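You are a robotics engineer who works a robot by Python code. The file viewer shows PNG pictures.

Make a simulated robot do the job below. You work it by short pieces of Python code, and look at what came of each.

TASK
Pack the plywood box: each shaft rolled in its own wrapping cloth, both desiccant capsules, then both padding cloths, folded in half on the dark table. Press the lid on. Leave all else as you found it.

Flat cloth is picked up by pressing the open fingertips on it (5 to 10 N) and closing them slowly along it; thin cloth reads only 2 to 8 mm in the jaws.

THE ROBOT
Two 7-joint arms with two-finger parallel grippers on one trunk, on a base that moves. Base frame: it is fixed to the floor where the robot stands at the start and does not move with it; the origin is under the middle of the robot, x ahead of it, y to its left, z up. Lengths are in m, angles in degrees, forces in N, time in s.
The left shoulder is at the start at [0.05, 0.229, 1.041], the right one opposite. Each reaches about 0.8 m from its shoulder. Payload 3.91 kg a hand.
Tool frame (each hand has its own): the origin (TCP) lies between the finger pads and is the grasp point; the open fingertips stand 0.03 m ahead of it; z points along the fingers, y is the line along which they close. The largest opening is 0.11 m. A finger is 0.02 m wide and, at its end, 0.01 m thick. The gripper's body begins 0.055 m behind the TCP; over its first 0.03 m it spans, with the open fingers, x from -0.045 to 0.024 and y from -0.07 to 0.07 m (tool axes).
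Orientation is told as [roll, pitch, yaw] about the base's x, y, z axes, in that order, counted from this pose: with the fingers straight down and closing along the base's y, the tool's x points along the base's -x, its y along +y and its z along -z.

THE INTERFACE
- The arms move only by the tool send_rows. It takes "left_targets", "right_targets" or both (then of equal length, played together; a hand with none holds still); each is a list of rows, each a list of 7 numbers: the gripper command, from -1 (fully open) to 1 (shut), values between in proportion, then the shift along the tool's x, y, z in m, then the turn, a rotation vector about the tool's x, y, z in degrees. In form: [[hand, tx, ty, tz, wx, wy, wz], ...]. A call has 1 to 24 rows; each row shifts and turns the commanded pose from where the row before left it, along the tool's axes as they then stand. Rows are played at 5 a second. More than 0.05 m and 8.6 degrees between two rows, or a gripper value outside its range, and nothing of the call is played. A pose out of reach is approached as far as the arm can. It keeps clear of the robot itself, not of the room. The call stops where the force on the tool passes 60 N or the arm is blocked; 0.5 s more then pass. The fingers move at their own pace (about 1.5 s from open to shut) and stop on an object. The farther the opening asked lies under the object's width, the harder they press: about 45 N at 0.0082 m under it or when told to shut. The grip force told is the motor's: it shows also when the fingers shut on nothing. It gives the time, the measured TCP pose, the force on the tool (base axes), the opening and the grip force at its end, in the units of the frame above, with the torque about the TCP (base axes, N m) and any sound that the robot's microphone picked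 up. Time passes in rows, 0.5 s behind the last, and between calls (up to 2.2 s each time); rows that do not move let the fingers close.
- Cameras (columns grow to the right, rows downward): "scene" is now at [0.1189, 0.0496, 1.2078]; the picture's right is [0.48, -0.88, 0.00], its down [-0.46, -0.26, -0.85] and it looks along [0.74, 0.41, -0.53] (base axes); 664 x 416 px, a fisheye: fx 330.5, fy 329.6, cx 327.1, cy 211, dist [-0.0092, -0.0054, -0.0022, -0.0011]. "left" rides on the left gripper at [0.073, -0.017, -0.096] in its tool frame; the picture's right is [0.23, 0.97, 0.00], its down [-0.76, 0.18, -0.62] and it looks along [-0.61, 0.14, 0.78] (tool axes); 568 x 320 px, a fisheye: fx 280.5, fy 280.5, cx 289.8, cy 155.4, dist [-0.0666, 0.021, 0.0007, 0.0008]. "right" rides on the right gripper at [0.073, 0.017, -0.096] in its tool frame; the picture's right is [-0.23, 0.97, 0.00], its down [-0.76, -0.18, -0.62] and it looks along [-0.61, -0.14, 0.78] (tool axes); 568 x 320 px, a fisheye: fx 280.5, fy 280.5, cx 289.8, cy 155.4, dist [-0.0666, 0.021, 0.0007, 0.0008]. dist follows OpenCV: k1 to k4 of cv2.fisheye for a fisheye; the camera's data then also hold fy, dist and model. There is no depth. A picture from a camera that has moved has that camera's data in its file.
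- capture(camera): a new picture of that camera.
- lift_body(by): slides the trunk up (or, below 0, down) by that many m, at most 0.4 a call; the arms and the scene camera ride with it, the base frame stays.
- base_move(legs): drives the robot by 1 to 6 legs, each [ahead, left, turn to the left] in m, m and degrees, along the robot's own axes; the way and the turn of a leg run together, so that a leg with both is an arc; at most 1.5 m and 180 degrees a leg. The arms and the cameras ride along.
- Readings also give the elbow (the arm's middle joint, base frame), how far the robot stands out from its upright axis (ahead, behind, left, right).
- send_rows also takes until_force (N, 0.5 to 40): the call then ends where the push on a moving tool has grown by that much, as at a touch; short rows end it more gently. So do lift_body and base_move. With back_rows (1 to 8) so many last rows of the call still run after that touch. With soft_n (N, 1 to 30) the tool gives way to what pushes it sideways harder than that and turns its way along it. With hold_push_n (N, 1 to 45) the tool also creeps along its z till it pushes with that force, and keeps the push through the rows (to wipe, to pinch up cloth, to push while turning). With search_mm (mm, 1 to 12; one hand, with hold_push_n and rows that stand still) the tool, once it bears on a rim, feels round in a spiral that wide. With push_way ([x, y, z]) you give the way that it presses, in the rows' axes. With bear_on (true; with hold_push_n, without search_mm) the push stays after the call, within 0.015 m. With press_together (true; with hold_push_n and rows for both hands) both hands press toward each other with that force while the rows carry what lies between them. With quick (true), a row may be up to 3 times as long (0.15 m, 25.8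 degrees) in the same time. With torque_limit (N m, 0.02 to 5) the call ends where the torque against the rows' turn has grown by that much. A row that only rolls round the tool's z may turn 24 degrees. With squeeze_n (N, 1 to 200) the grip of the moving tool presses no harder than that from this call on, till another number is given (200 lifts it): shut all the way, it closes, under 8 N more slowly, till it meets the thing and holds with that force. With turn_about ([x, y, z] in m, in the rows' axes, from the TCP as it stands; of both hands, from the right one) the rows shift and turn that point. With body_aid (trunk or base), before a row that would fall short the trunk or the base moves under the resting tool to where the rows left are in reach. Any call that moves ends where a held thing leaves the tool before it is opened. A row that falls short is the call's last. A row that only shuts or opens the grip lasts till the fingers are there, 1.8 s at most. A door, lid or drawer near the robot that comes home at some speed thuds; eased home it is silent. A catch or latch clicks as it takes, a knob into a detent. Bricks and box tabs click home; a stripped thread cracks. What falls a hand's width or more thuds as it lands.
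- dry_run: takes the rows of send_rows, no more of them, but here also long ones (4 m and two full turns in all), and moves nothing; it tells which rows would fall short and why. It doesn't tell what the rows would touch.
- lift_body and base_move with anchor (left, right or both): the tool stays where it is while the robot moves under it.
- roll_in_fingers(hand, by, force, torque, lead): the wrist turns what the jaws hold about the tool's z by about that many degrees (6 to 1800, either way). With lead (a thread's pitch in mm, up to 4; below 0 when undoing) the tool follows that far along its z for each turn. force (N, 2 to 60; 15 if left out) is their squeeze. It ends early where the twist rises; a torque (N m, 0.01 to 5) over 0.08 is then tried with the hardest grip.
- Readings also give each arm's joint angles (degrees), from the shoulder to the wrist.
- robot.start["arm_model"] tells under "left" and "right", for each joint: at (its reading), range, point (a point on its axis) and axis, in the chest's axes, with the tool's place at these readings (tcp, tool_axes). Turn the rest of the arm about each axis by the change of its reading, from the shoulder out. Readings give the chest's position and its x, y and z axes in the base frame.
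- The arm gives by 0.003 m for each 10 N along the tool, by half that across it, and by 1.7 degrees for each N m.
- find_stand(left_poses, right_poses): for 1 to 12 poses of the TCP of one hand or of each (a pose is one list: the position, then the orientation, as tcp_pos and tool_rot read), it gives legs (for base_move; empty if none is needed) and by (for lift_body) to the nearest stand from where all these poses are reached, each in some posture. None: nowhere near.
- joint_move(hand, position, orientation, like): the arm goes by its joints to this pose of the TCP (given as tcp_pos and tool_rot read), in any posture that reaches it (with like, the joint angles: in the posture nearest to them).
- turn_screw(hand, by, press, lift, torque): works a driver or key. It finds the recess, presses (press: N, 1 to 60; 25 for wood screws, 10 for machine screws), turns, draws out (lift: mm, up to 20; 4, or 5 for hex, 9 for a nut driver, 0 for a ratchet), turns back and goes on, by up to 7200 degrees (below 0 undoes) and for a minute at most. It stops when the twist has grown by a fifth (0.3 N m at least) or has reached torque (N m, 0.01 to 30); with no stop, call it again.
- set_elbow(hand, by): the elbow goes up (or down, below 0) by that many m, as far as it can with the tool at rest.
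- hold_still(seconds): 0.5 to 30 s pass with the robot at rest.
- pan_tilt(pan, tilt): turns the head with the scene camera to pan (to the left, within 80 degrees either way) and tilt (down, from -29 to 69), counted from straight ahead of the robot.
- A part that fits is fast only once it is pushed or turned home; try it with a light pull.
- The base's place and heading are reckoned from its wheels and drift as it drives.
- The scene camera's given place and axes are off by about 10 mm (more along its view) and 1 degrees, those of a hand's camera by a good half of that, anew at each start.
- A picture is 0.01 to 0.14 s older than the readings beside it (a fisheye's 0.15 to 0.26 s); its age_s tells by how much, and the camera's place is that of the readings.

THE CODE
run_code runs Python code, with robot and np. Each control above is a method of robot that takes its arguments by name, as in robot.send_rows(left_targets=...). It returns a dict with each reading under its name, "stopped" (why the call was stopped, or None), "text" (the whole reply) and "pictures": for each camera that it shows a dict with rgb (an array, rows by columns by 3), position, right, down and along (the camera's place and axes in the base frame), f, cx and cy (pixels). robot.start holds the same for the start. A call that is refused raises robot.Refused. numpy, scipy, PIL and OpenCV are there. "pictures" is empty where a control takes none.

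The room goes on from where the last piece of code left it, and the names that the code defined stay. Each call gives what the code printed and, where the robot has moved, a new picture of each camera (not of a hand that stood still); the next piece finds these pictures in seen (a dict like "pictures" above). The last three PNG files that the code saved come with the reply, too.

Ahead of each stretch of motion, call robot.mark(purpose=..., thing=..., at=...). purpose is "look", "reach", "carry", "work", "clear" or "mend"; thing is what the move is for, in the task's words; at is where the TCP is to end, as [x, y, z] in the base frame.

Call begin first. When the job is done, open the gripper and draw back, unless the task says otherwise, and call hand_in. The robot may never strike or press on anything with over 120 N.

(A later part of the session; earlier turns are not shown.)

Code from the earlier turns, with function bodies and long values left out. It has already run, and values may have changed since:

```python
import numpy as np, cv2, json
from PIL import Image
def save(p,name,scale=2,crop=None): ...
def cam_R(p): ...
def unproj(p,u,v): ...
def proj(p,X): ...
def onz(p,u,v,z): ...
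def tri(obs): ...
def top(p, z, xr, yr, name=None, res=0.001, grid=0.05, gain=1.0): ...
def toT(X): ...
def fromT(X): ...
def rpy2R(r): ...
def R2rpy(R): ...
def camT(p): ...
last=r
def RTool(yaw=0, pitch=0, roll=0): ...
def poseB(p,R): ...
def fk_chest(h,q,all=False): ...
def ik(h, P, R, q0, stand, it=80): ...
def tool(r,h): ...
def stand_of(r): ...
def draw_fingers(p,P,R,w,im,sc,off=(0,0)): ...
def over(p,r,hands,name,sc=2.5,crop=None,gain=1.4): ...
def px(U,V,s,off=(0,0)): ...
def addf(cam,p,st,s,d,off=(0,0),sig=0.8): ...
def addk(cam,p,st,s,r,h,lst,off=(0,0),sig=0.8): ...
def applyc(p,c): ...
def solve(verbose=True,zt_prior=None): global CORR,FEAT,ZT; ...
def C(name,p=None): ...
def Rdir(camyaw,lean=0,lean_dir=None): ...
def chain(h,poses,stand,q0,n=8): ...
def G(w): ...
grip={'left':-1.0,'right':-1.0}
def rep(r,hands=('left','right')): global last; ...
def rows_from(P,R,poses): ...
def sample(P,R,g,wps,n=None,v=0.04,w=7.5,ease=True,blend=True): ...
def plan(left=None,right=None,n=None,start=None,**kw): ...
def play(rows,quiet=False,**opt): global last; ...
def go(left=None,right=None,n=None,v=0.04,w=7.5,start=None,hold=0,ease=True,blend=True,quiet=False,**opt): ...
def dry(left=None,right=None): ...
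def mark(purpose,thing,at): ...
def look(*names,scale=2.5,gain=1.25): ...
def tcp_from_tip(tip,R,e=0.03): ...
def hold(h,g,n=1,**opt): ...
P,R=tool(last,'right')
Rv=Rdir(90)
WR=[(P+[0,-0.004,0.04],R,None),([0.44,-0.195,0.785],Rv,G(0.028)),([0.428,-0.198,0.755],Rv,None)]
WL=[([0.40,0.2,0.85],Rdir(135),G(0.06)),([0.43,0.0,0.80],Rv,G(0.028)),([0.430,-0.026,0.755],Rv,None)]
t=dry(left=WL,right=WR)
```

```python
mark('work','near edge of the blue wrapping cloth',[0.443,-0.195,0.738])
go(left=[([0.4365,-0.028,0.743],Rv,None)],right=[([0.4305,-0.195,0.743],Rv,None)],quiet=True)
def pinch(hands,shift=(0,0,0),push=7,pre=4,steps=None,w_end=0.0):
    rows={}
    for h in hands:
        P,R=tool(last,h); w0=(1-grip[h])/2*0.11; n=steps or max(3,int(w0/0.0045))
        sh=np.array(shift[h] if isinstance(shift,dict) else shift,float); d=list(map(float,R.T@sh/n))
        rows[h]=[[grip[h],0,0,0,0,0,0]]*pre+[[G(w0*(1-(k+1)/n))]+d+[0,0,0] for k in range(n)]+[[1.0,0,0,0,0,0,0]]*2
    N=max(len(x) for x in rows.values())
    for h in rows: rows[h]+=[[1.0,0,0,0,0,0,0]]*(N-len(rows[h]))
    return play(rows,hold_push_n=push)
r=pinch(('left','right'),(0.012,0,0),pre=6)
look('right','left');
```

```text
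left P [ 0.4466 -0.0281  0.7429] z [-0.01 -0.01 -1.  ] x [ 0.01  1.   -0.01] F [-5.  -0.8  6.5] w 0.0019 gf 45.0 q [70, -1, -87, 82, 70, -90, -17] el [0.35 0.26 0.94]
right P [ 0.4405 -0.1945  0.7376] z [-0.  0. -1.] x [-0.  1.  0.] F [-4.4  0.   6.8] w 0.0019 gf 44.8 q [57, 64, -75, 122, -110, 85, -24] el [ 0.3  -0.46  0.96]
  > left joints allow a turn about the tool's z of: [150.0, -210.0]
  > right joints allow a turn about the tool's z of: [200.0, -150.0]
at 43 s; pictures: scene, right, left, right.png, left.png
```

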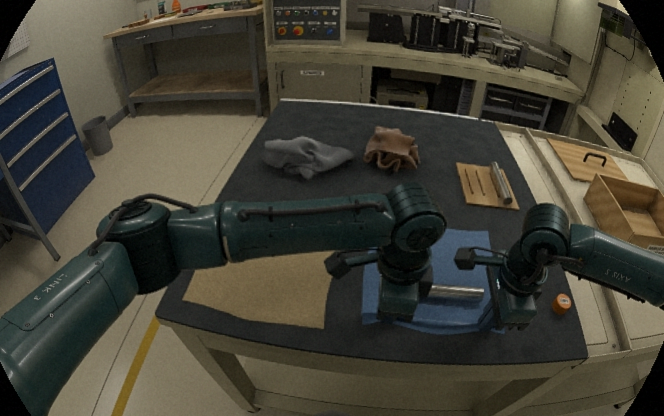

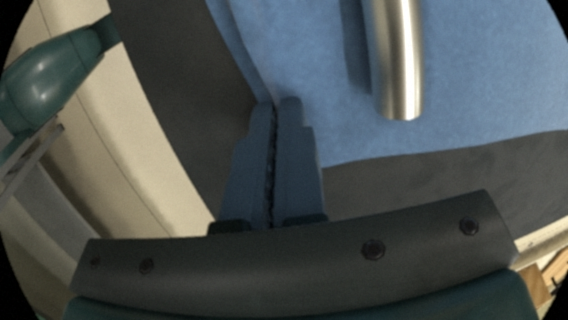

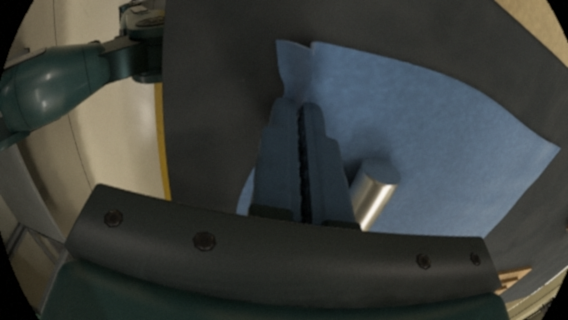

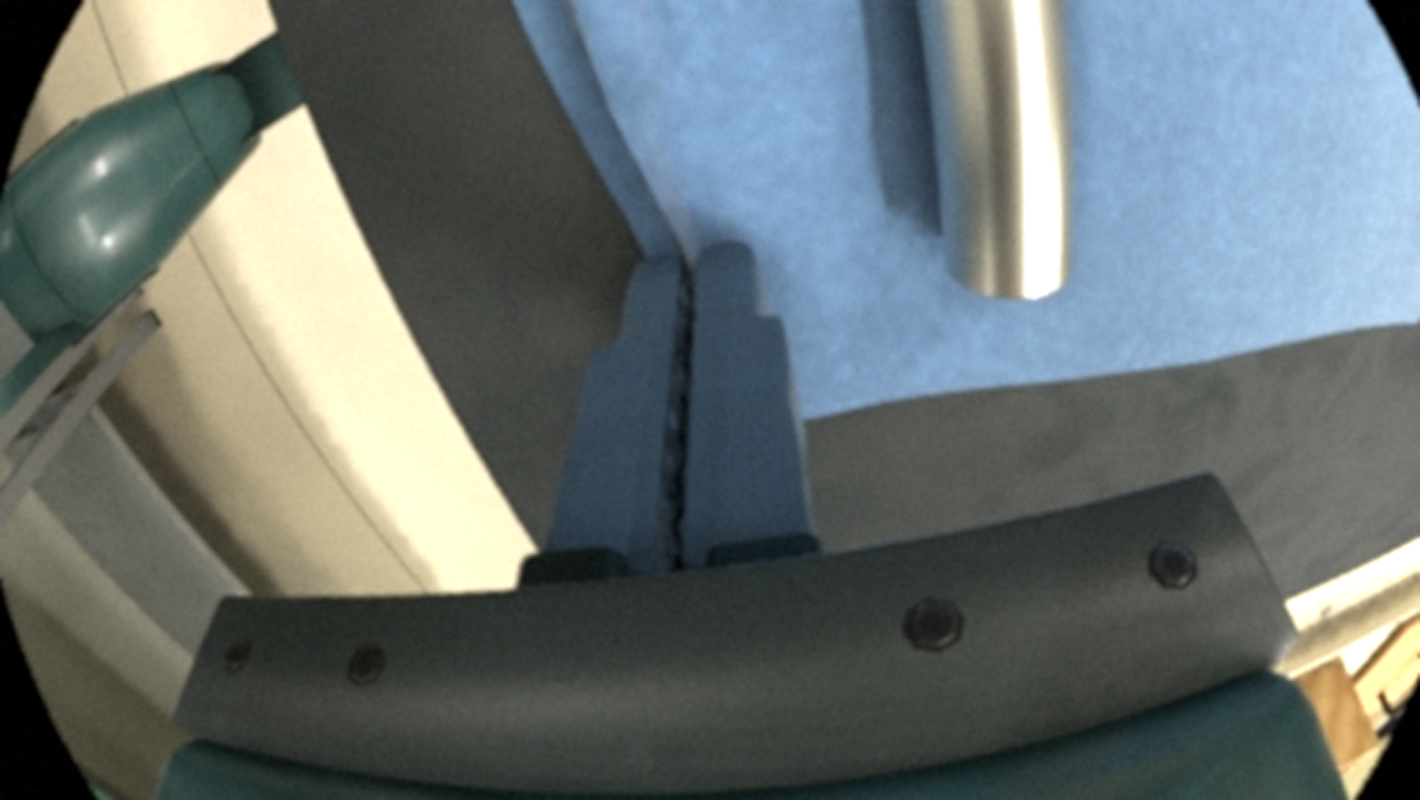

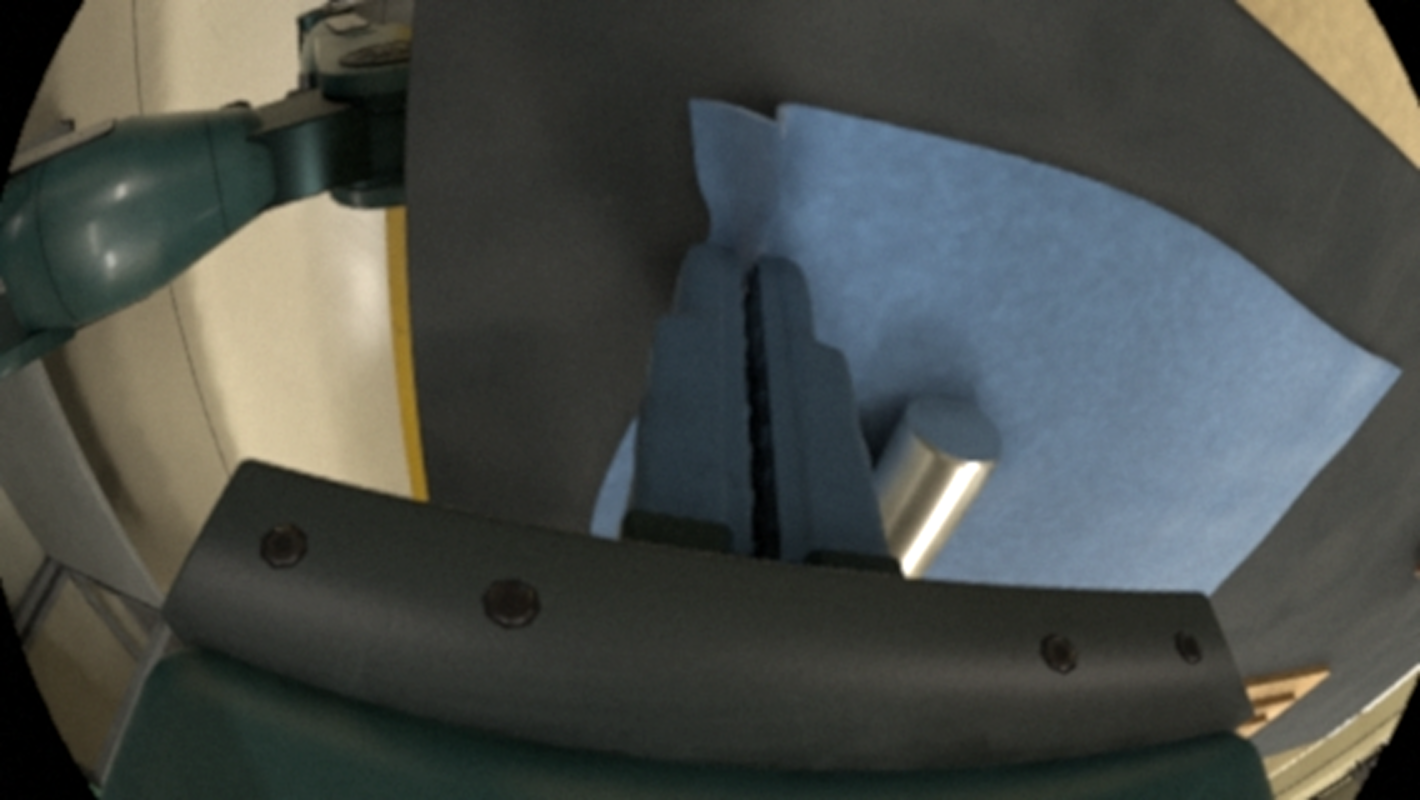

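```python
def involute(L,r=0.0135,phis=(25,50,75,100,125,150,180)):
    out=[]
    for ph in np.radians(phis):
        out.append(np.array([-r*np.sin(ph),r-r*np.cos(ph)])+(L-r*ph)*np.array([-np.cos(ph),np.sin(ph)]))
    return out
ZO={'left':0.7129,'right':0.7078}
PL,_=tool(last,'left');PR,_=tool(last,'right')
pts=involute(0.056)[:-1]+[np.array([0.012,0.034]),np.array([0.021,0.027])]
print(np.round(pts,3).tolist())
mark('work','blue wrapping cloth over the shaft',[0.52,-0.195,0.765])
go(left=[([0.5025+a,-0.028,ZO['left']+0.03+b],Rv,1) for a,b in pts],right=[([0.4995+a,-0.195,ZO['right']+0.03+b],Rv,1) for a,b in pts],v=0.01)
look('scene','right','left');
```

```text
[[-0.051, 0.022], [-0.039, 0.039], [-0.023, 0.047], [-0.008, 0.048], [0.004, 0.043], [0.011, 0.036], [0.012, 0.034], [0.021, 0.027]]
left P [ 0.5248 -0.0278  0.767 ] z [ 0.  0. -1.] x [-0.01  1.    0.  ] F [-0.4 -1.7 -0.3] w 0.0019 gf 44.6 q [74, -8, -83, 62, 72, -90, -30] el [0.36 0.22 0.96]
right P [ 0.5227 -0.1955  0.7622] z [ 0.  0. -1.] x [-0.  1.  0.] F [-0.4  1.4 -0.3] w 0.0019 gf 45.0 q [63, 56, -72, 105, -106, 89, -34] el [ 0.34 -0.43  0.96]
  > left joints allow a turn about the tool's z of: [140.0, -210.0]
  > right joints allow a turn about the tool's z of: [210.0, -140.0]
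at 46 s; pictures: scene, right, left, scene.png, right.png, left.png
```

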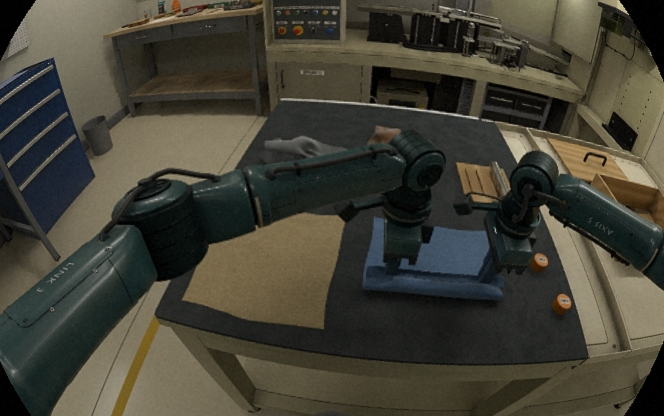

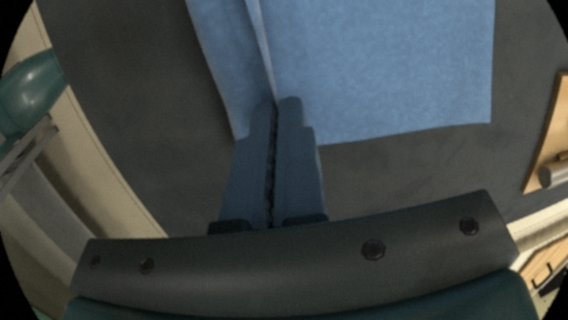

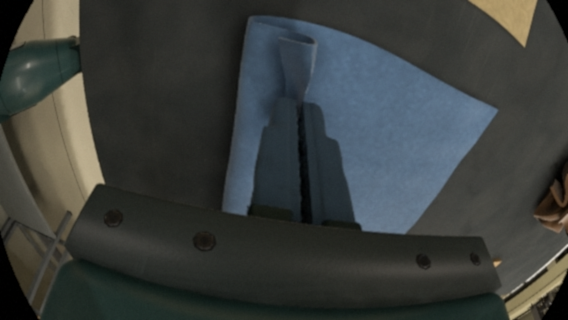

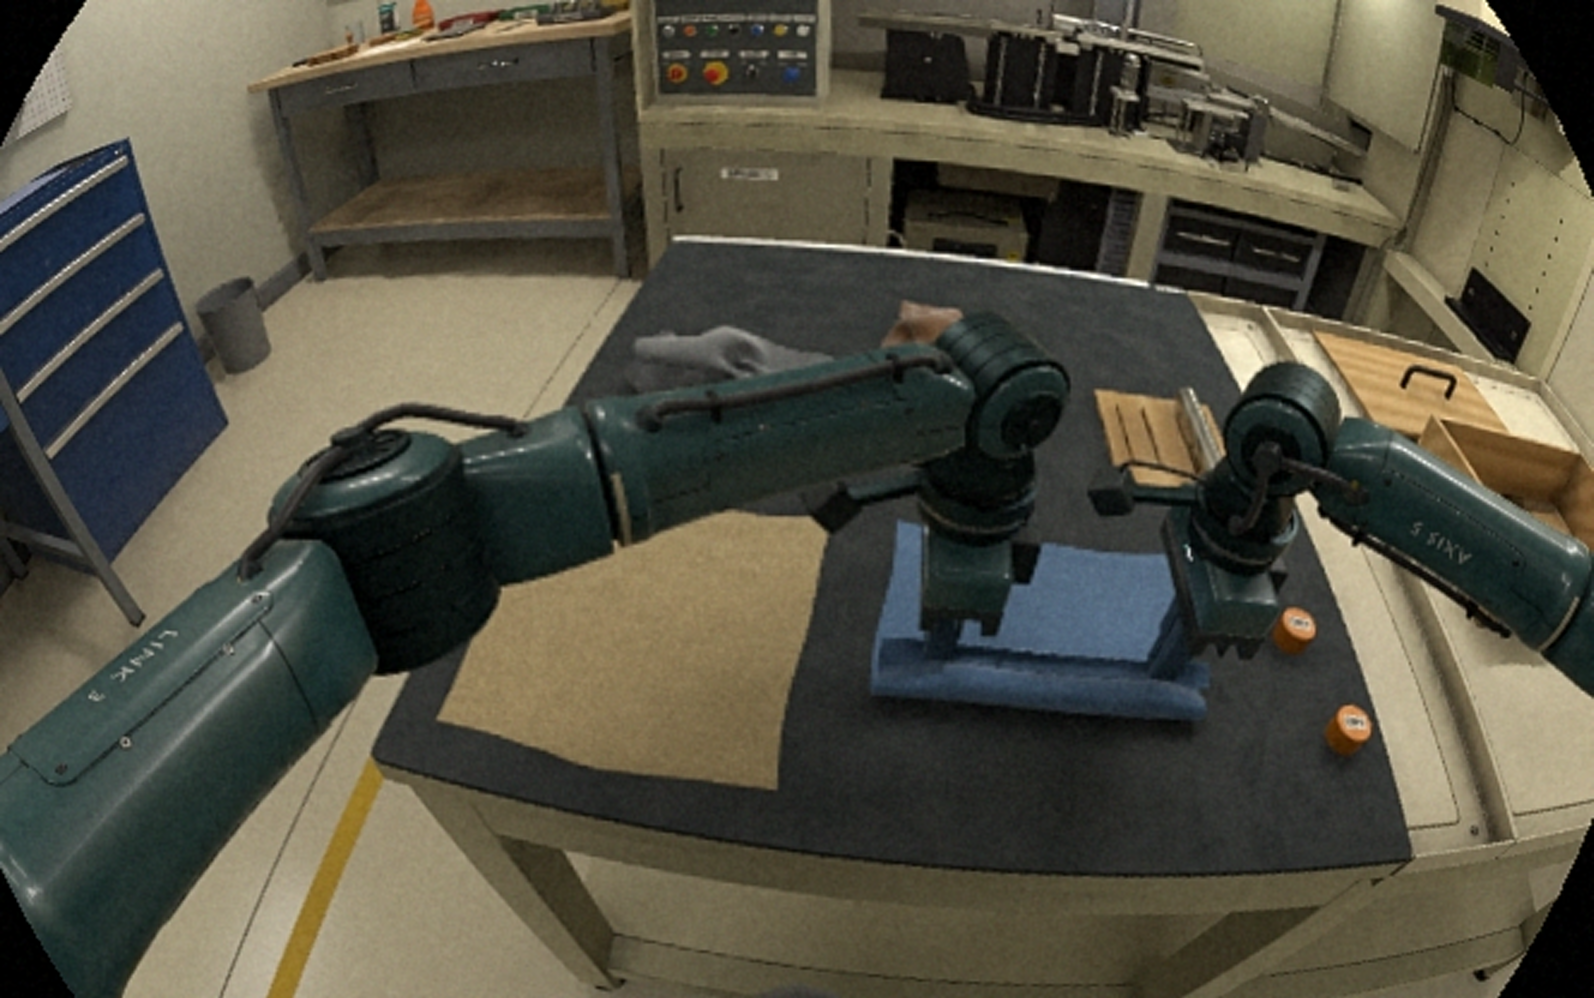

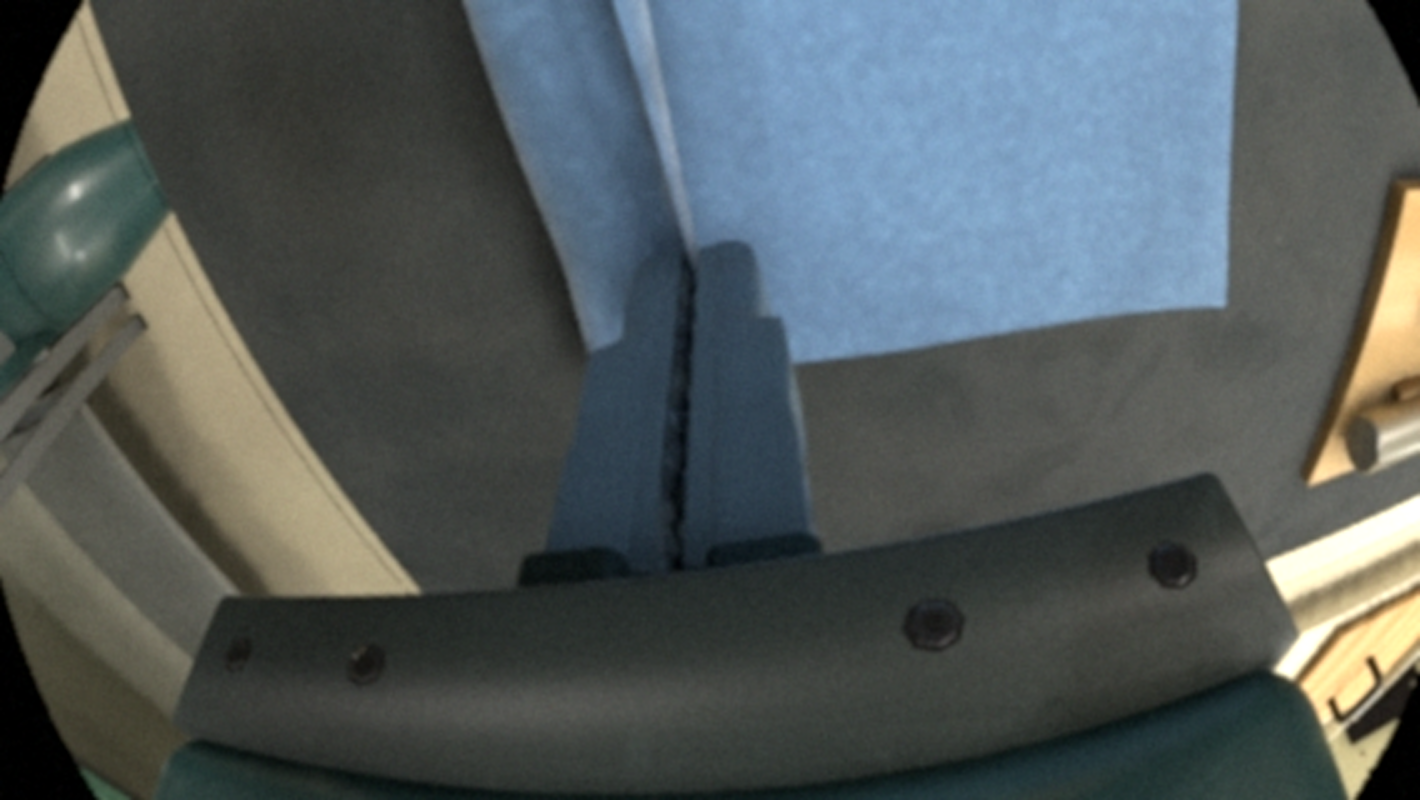

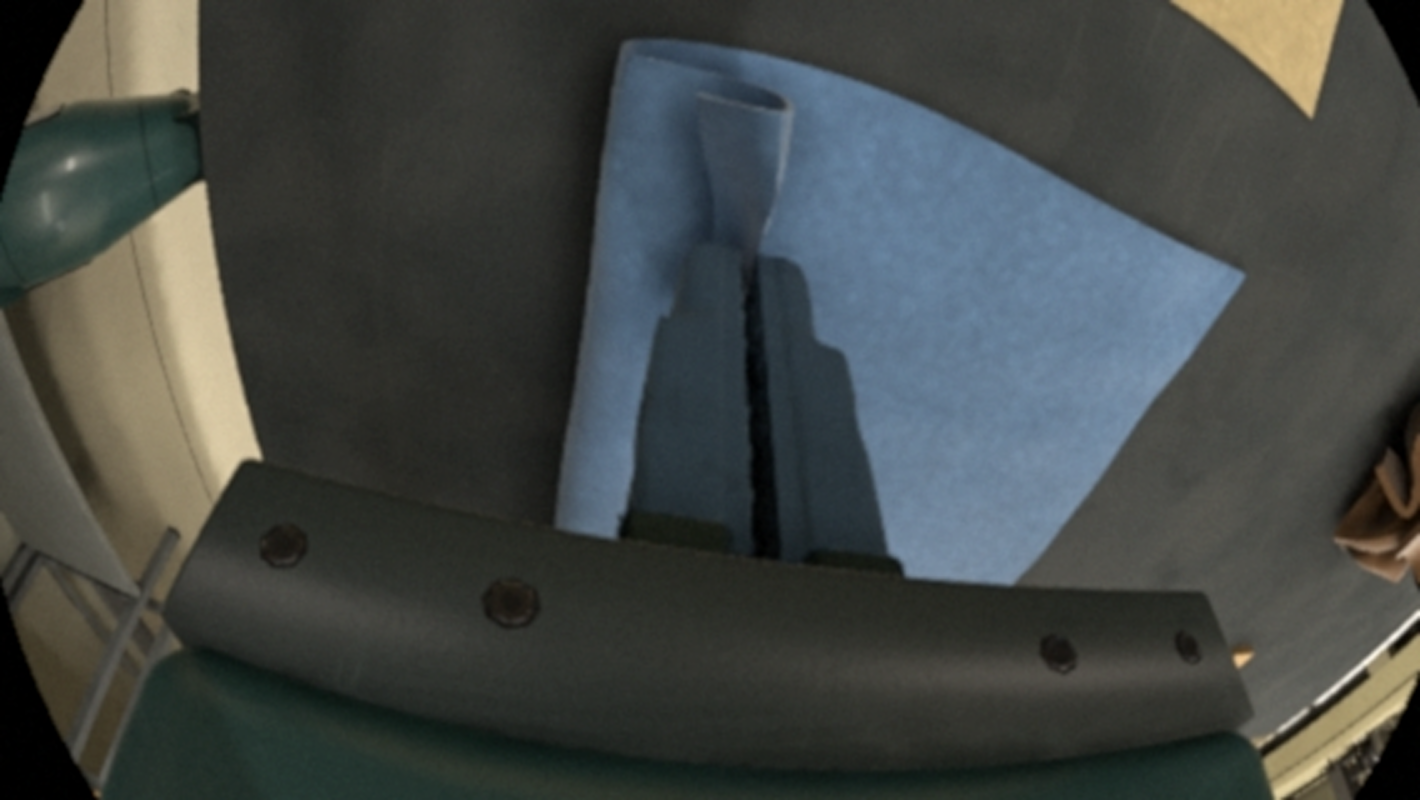

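```python
def both(pts,x0,ys,**kw):
    return go(left=[([x0+0.003+a,ys[0],ZO['left']+0.03+b],Rv,g) for a,b,g in pts],right=[([x0+a,ys[1],ZO['right']+0.03+b],Rv,g) for a,b,g in pts],**kw)
mark('work','blue wrapping cloth over the shaft',[0.555,-0.195,0.78])
both([(0.026,0.021,1),(0.030,0.020,G(0.012)),(0.036,0.019,G(0.022)),(0.058,0.016,G(0.024)),(0.064,0.045,G(0.03))],0.4995,(-0.028,-0.195),v=0.006)
look('scene','right','left');
```

```text
left P [ 0.5666 -0.0281  0.7883] z [-0.  0. -1.] x [0. 1. 0.] F [-0.1 -0.2 -0.4] w 0.0281 gf 0.1 q [78, -15, -81, 45, 73, -90, -41] el [0.36 0.19 0.98]
right P [ 0.5635 -0.1957  0.783 ] z [ 0.01 -0.   -1.  ] x [ 0.01  1.   -0.  ] F [ 0.2  0.4 -0.3] w 0.0281 gf 0.1 q [67, 52, -70, 96, -104, 92, -39] el [ 0.36 -0.42  0.97]
  > left joints allow a turn about the tool's z of: [130.0, -220.0]
  > right joints allow a turn about the tool's z of: [210.0, -130.0]
at 49 s; pictures: scene, right, left, scene.png, right.png, left.png
```

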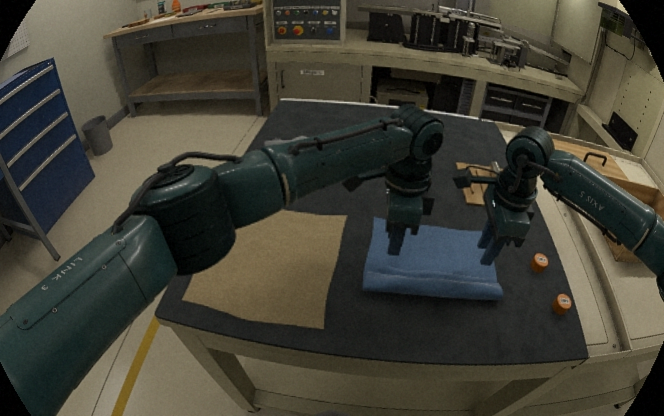

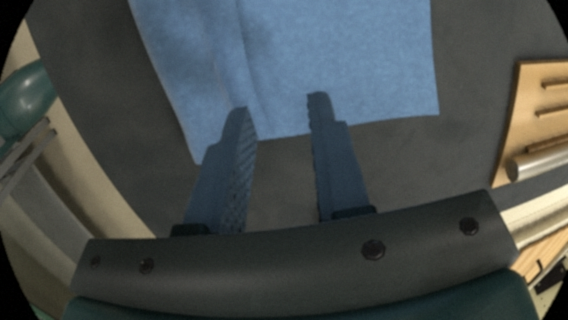

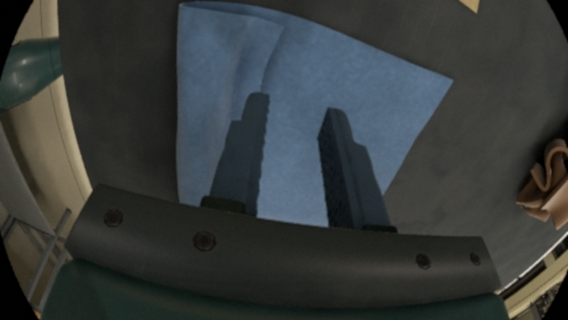

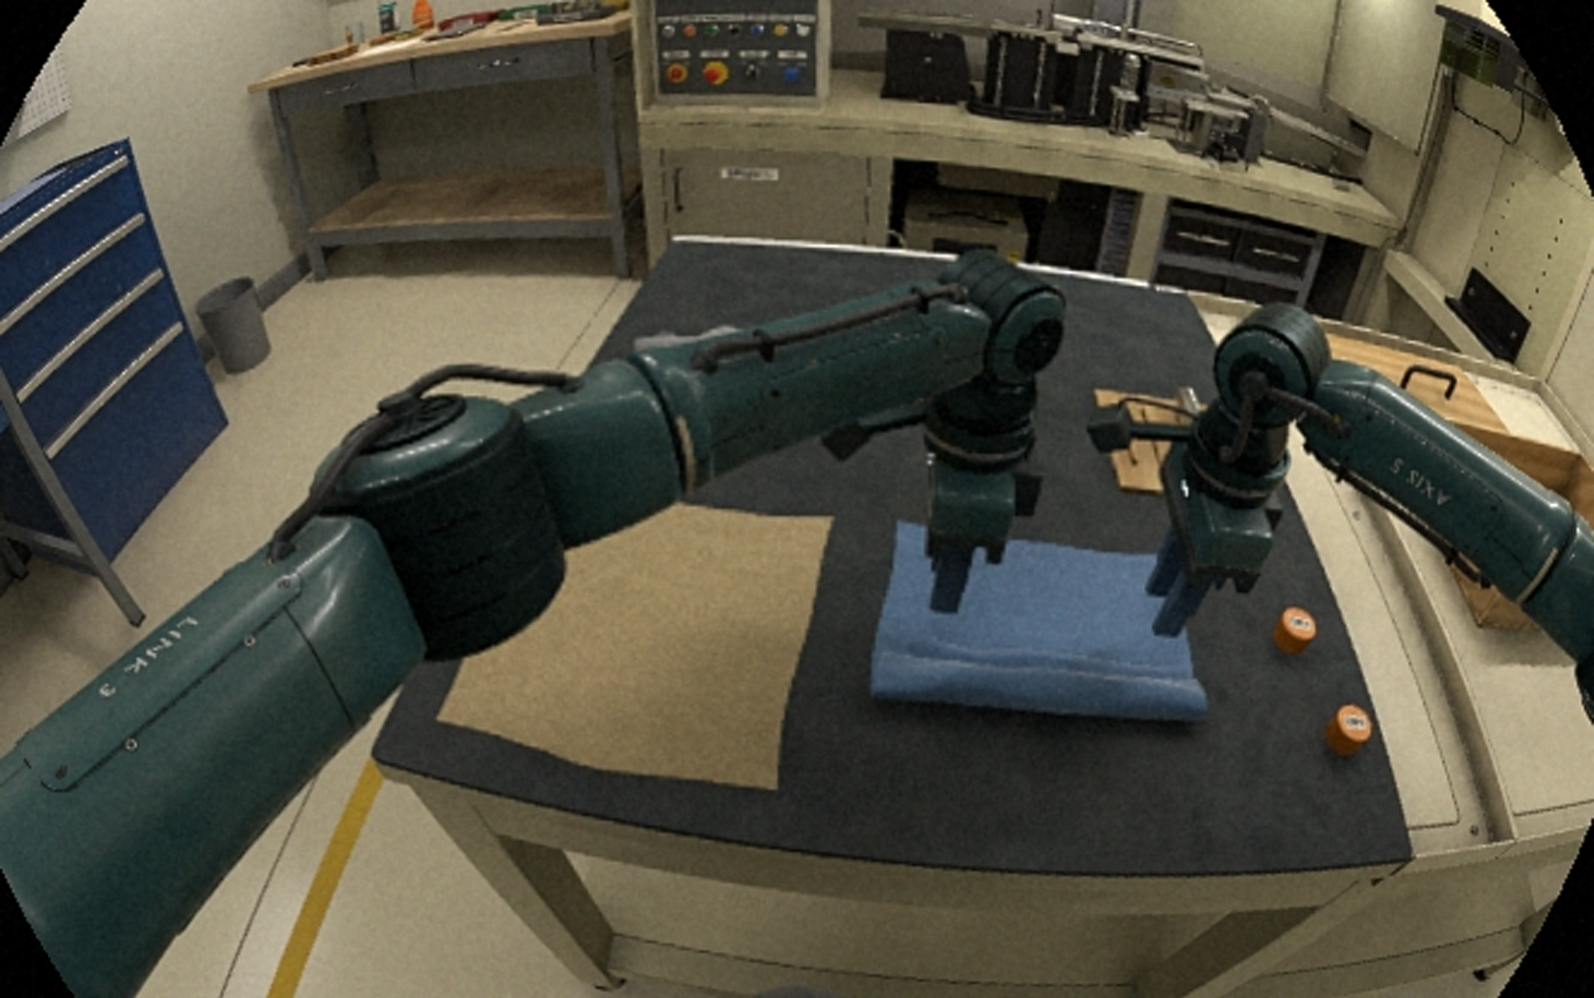

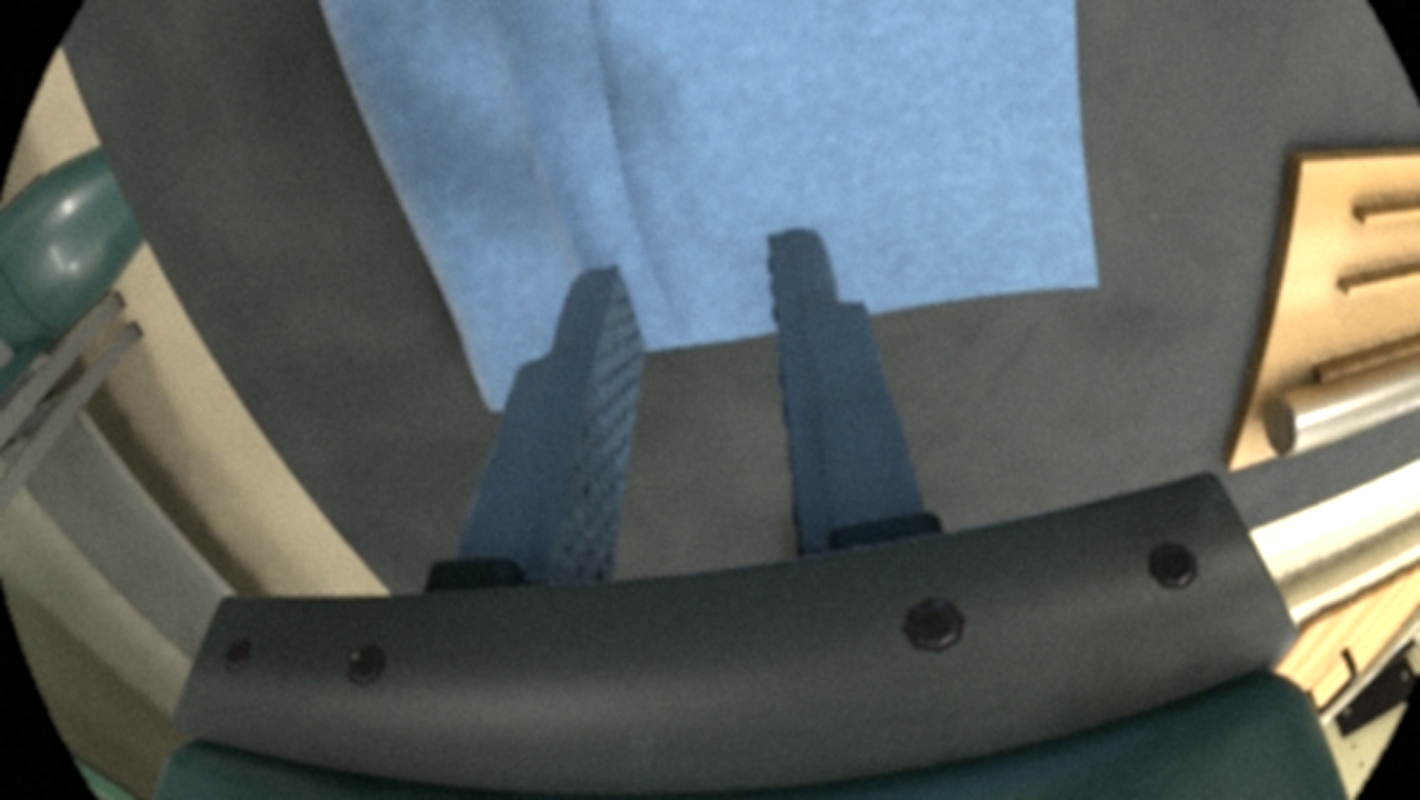

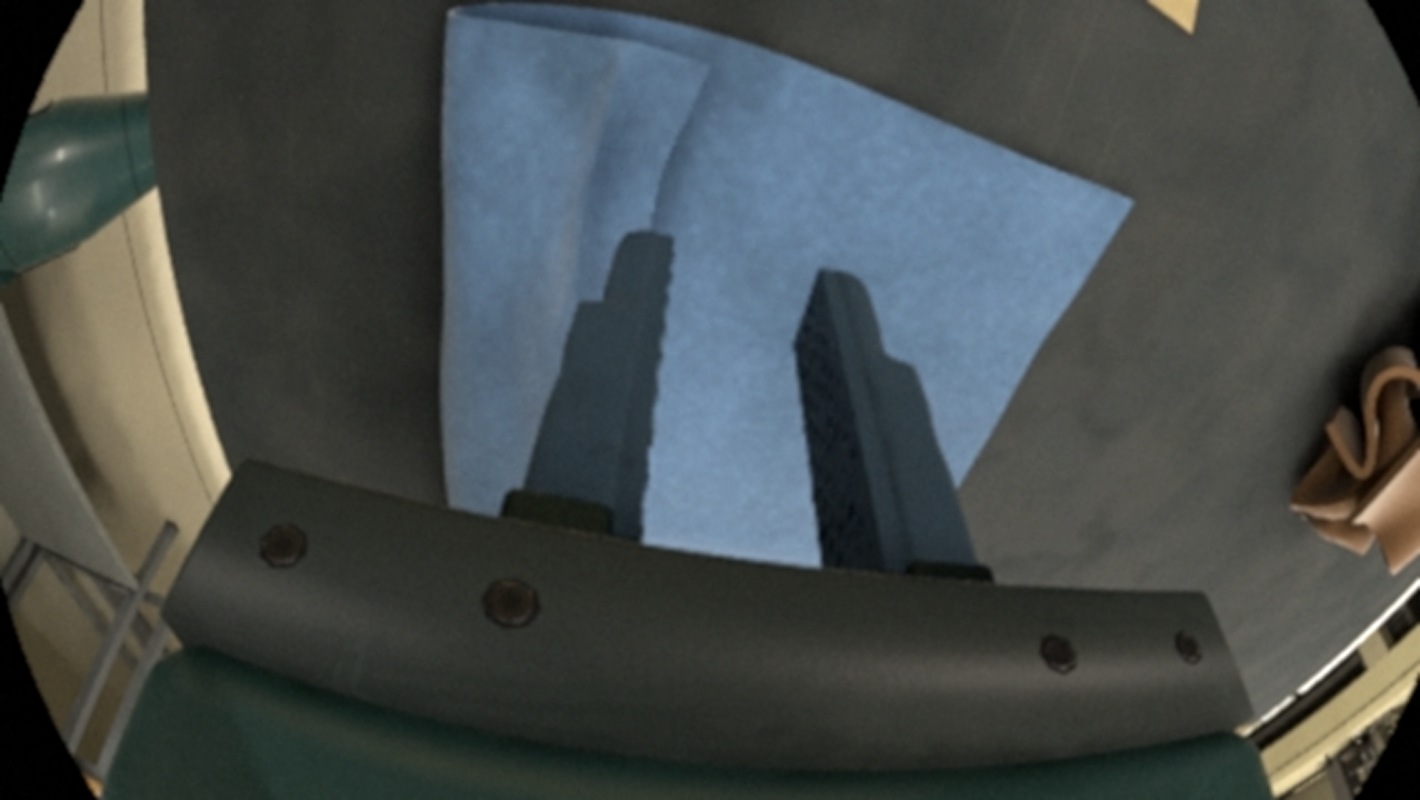

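```python
def tangent_x(p,uv,r=0.0135,zc=0.7215,side=-1):
    d=unproj(p,*uv); o=p['position']; d2=np.array([d[0],d[2]])/np.hypot(d[0],d[2])
    x=o[0]+d2[0]/d2[1]*(zc-o[2]); y=o[1]+d[1]/d[2]*(zc-o[2])
    return round(x-side*r/abs(d2[1]),4),round(y,3)
for uv in[(322,0),(390,170),(440,290)]: print('R',tangent_x(C('right'),px(*uv,2.5)))
for uv in[(441,400),(447,500)]: print('L',tangent_x(C('left'),px(*uv,2.5)))
for uv in[(960,704),(1060,715),(1150,719)]: print('S',tangent_x(C('scene'),px(*uv,2.4)))
print('edge',onz(C('right'),*px(600,60,2.5),0.71),onz(C('right'),*px(670,300,2.5),0.71),onz(C('left'),*px(708,66,2.5),0.714),onz(C('left'),*px(655,200,2.5),0.714))
print('corners',onz(C('right'),*px(1099,287,2.5),0.709),onz(C('left'),*px(1134,201,2.5),0.712))
def enh(p,name,crop,sc,lo=1,hi=99.5):
    im=p['rgb'][crop[1]:crop[3],crop[0]:crop[2]].astype(float)
    a,b=np.percentile(im,lo),np.percentile(im,hi); im=np.clip((im-a)/(b-a),0,1)*255
    Image.fromarray(cv2.resize(im.astype(np.uint8),None,fx=sc,fy=sc,interpolation=cv2.INTER_CUBIC)).save(name)
def avg(name,n=6):
    ps=[robot.capture(camera=name)['pictures'][name] for i in range(n)]
    p=dict(ps[-1]); p['rgb']=np.mean([q['rgb'].astype(float) for q in ps],0).round().astype(np.uint8); seen[name]=p
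    return p
enh(avg('scene'),'a.png',(350,205,520,310),8)
print(np.abs(seen['scene']['rgb'].astype(int)-robot.capture(camera='scene')['pictures']['scene']['rgb']).mean())
```

```text
R (np.float64(0.5072), np.float64(-0.109))
R (np.float64(0.5075), np.float64(-0.158))
R (np.float64(0.5062), np.float64(-0.195))
L (np.float64(0.5027), np.float64(-0.107))
L (np.float64(0.5023), np.float64(-0.155))
S (np.float64(0.5029), np.float64(-0.047))
S (np.float64(0.5007), np.float64(-0.119))
S (np.float64(0.5024), np.float64(-0.188))
edge [ 0.5488 -0.1515  0.71  ] [ 0.5473 -0.2212  0.71  ] [0.5505 0.0078 0.714 ] [ 0.5449 -0.0305  0.714 ]
corners [ 0.6758 -0.2441  0.709 ] [0.6782 0.0081 0.712 ]
1.6866806166975594
at 49 s; pictures: a.png
```

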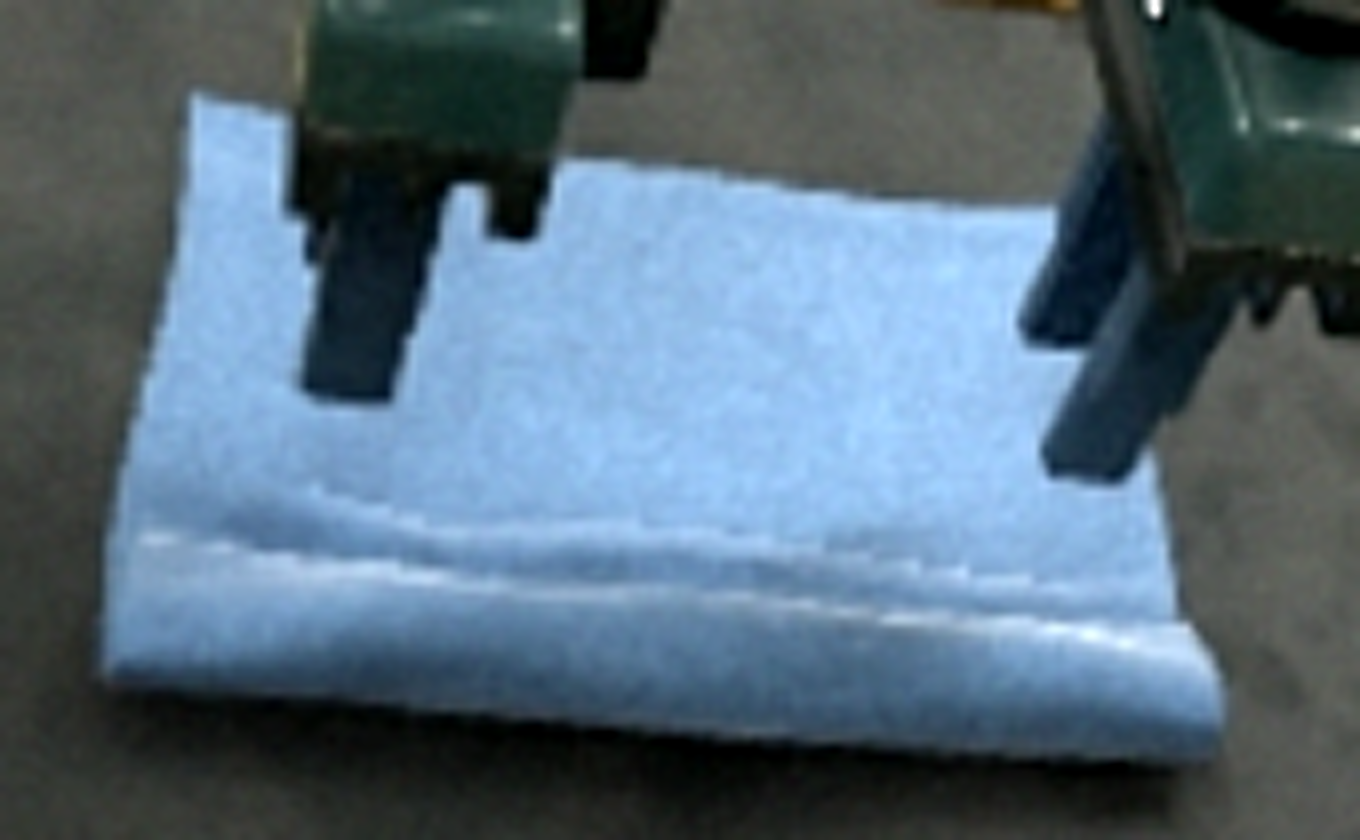

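```python
def onshaft(c,lean,e=0.005,cy=90):
    R=Rdir(cy,lean,0); return np.array(c,float)-R[:,2]*(0.03-e),R
yc=-0.122
W=[(*onshaft([0.505,yc,0.765],15),G(0.04)),(*onshaft([0.505,yc,0.7205],15),G(0.04))]
W2=[(*onshaft([0.507,yc,0.745],-10),1),(*onshaft([0.510,yc,0.749],-35),1),(*onshaft([0.532,yc,0.725],-35),1)]
WL=[([0.55,0.06,0.80],Rdir(90,12,-90),G(0.07)),([0.52,0.085,0.78],Rdir(90,28,-90),G(0.11))]
t=dry(left=WL+[(None,None,None)]*3,right=W+W2)
if 'every row' in t:
    mark('reach','shaft in the blue wrapping cloth',W[-1][0])
    go(left=WL,right=W,v=0.016)
    hold('right',1.0,2)
    look('left','right')
```

```text
DRY: every row is in reach
left P [0.5205 0.0857 0.7801] z [ 0.   -0.47 -0.88] x [ 0.    0.88 -0.47] F [ 0.2 -0.2  0. ] w 0.1099 gf 0.0 q [64, 22, -68, 85, 84, -77, -44] el [0.3  0.38 0.92]
right P [ 0.4976 -0.1219  0.7447] z [ 0.26  0.   -0.97] x [-0.  1.  0.] F [-0.2  0.  -0.2] w 0.041 gf 0.0 q [59, 50, -76, 118, -126, 86, -15] el [ 0.35 -0.41  0.94]
  > left joints allow a turn about the tool's z of: [120.0, -220.0]
  > right joints allow a turn about the tool's z of: [220.0, -170.0]
right P [ 0.498  -0.1223  0.7439] z [ 0.26 -0.   -0.97] x [-0.  1. -0.] F [ 0.1 -0.1 -2.3] w 0.0252 gf 45.0 q [59, 50, -76, 117, -126, 86, -15] el [ 0.35 -0.41  0.94]
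  > right joints allow a turn about the tool's z of: [220.0, -170.0]
at 53 s; pictures: scene, right, left, left.png, right.png
```

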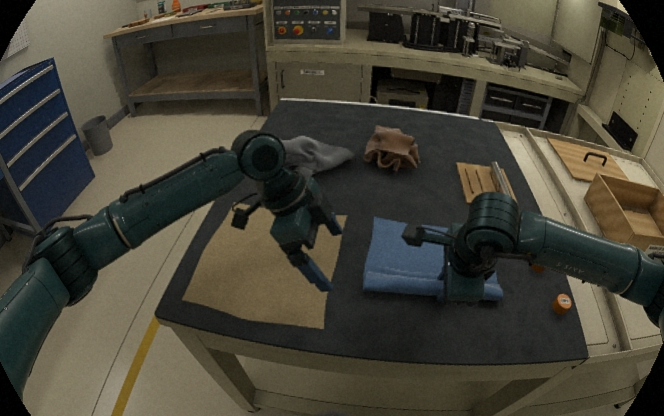

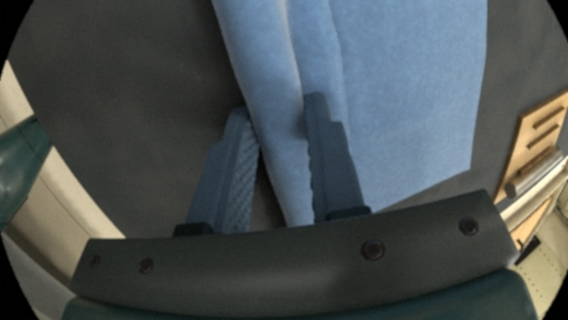

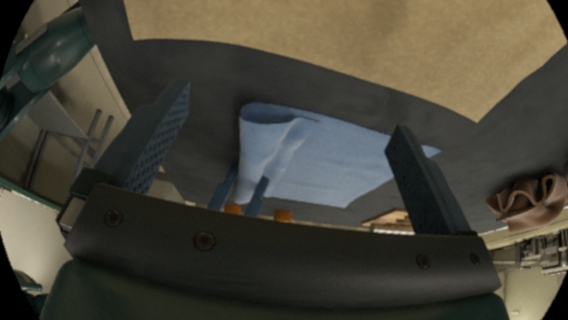

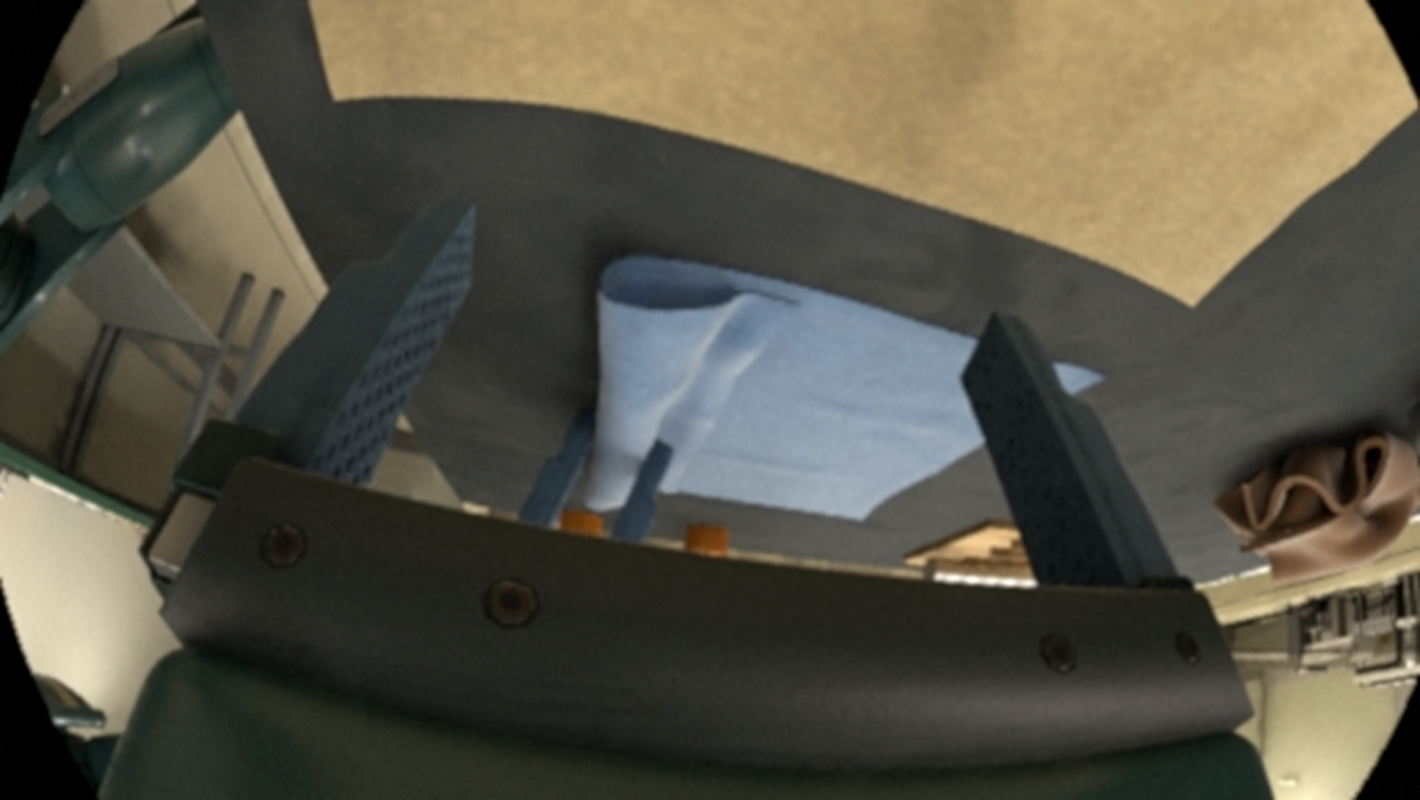

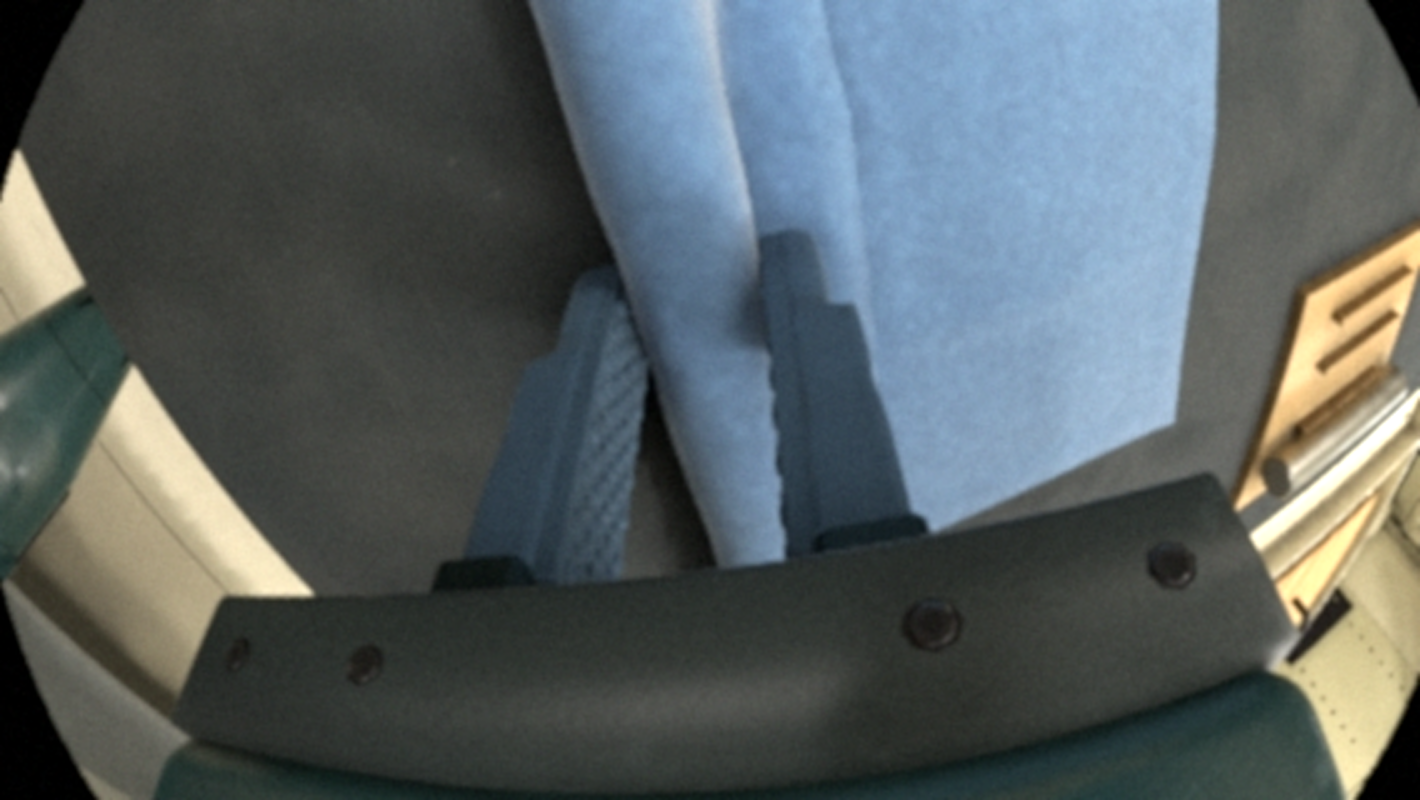

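```python
mark('work','shaft in the blue wrapping cloth',W2[1][0])
go(right=W2[:2],v=0.012,w=5)
look('left','right')
enh(avg('left',4),'a.png',(200,70,400,230),6)
```

```text
right P [ 0.5243 -0.1219  0.7704] z [-0.57 -0.   -0.82] x [-0.  1. -0.] F [-0.2 -0.1 -6.3] w 0.025 gf 45.3 q [75, 33, -85, 70, -76, 106, -42] el [ 0.41 -0.32  0.97]
  > right joints allow a turn about the tool's z of: [220.0, -130.0]
at 57 s; pictures: scene, right, left.png, right.png, a.png
```

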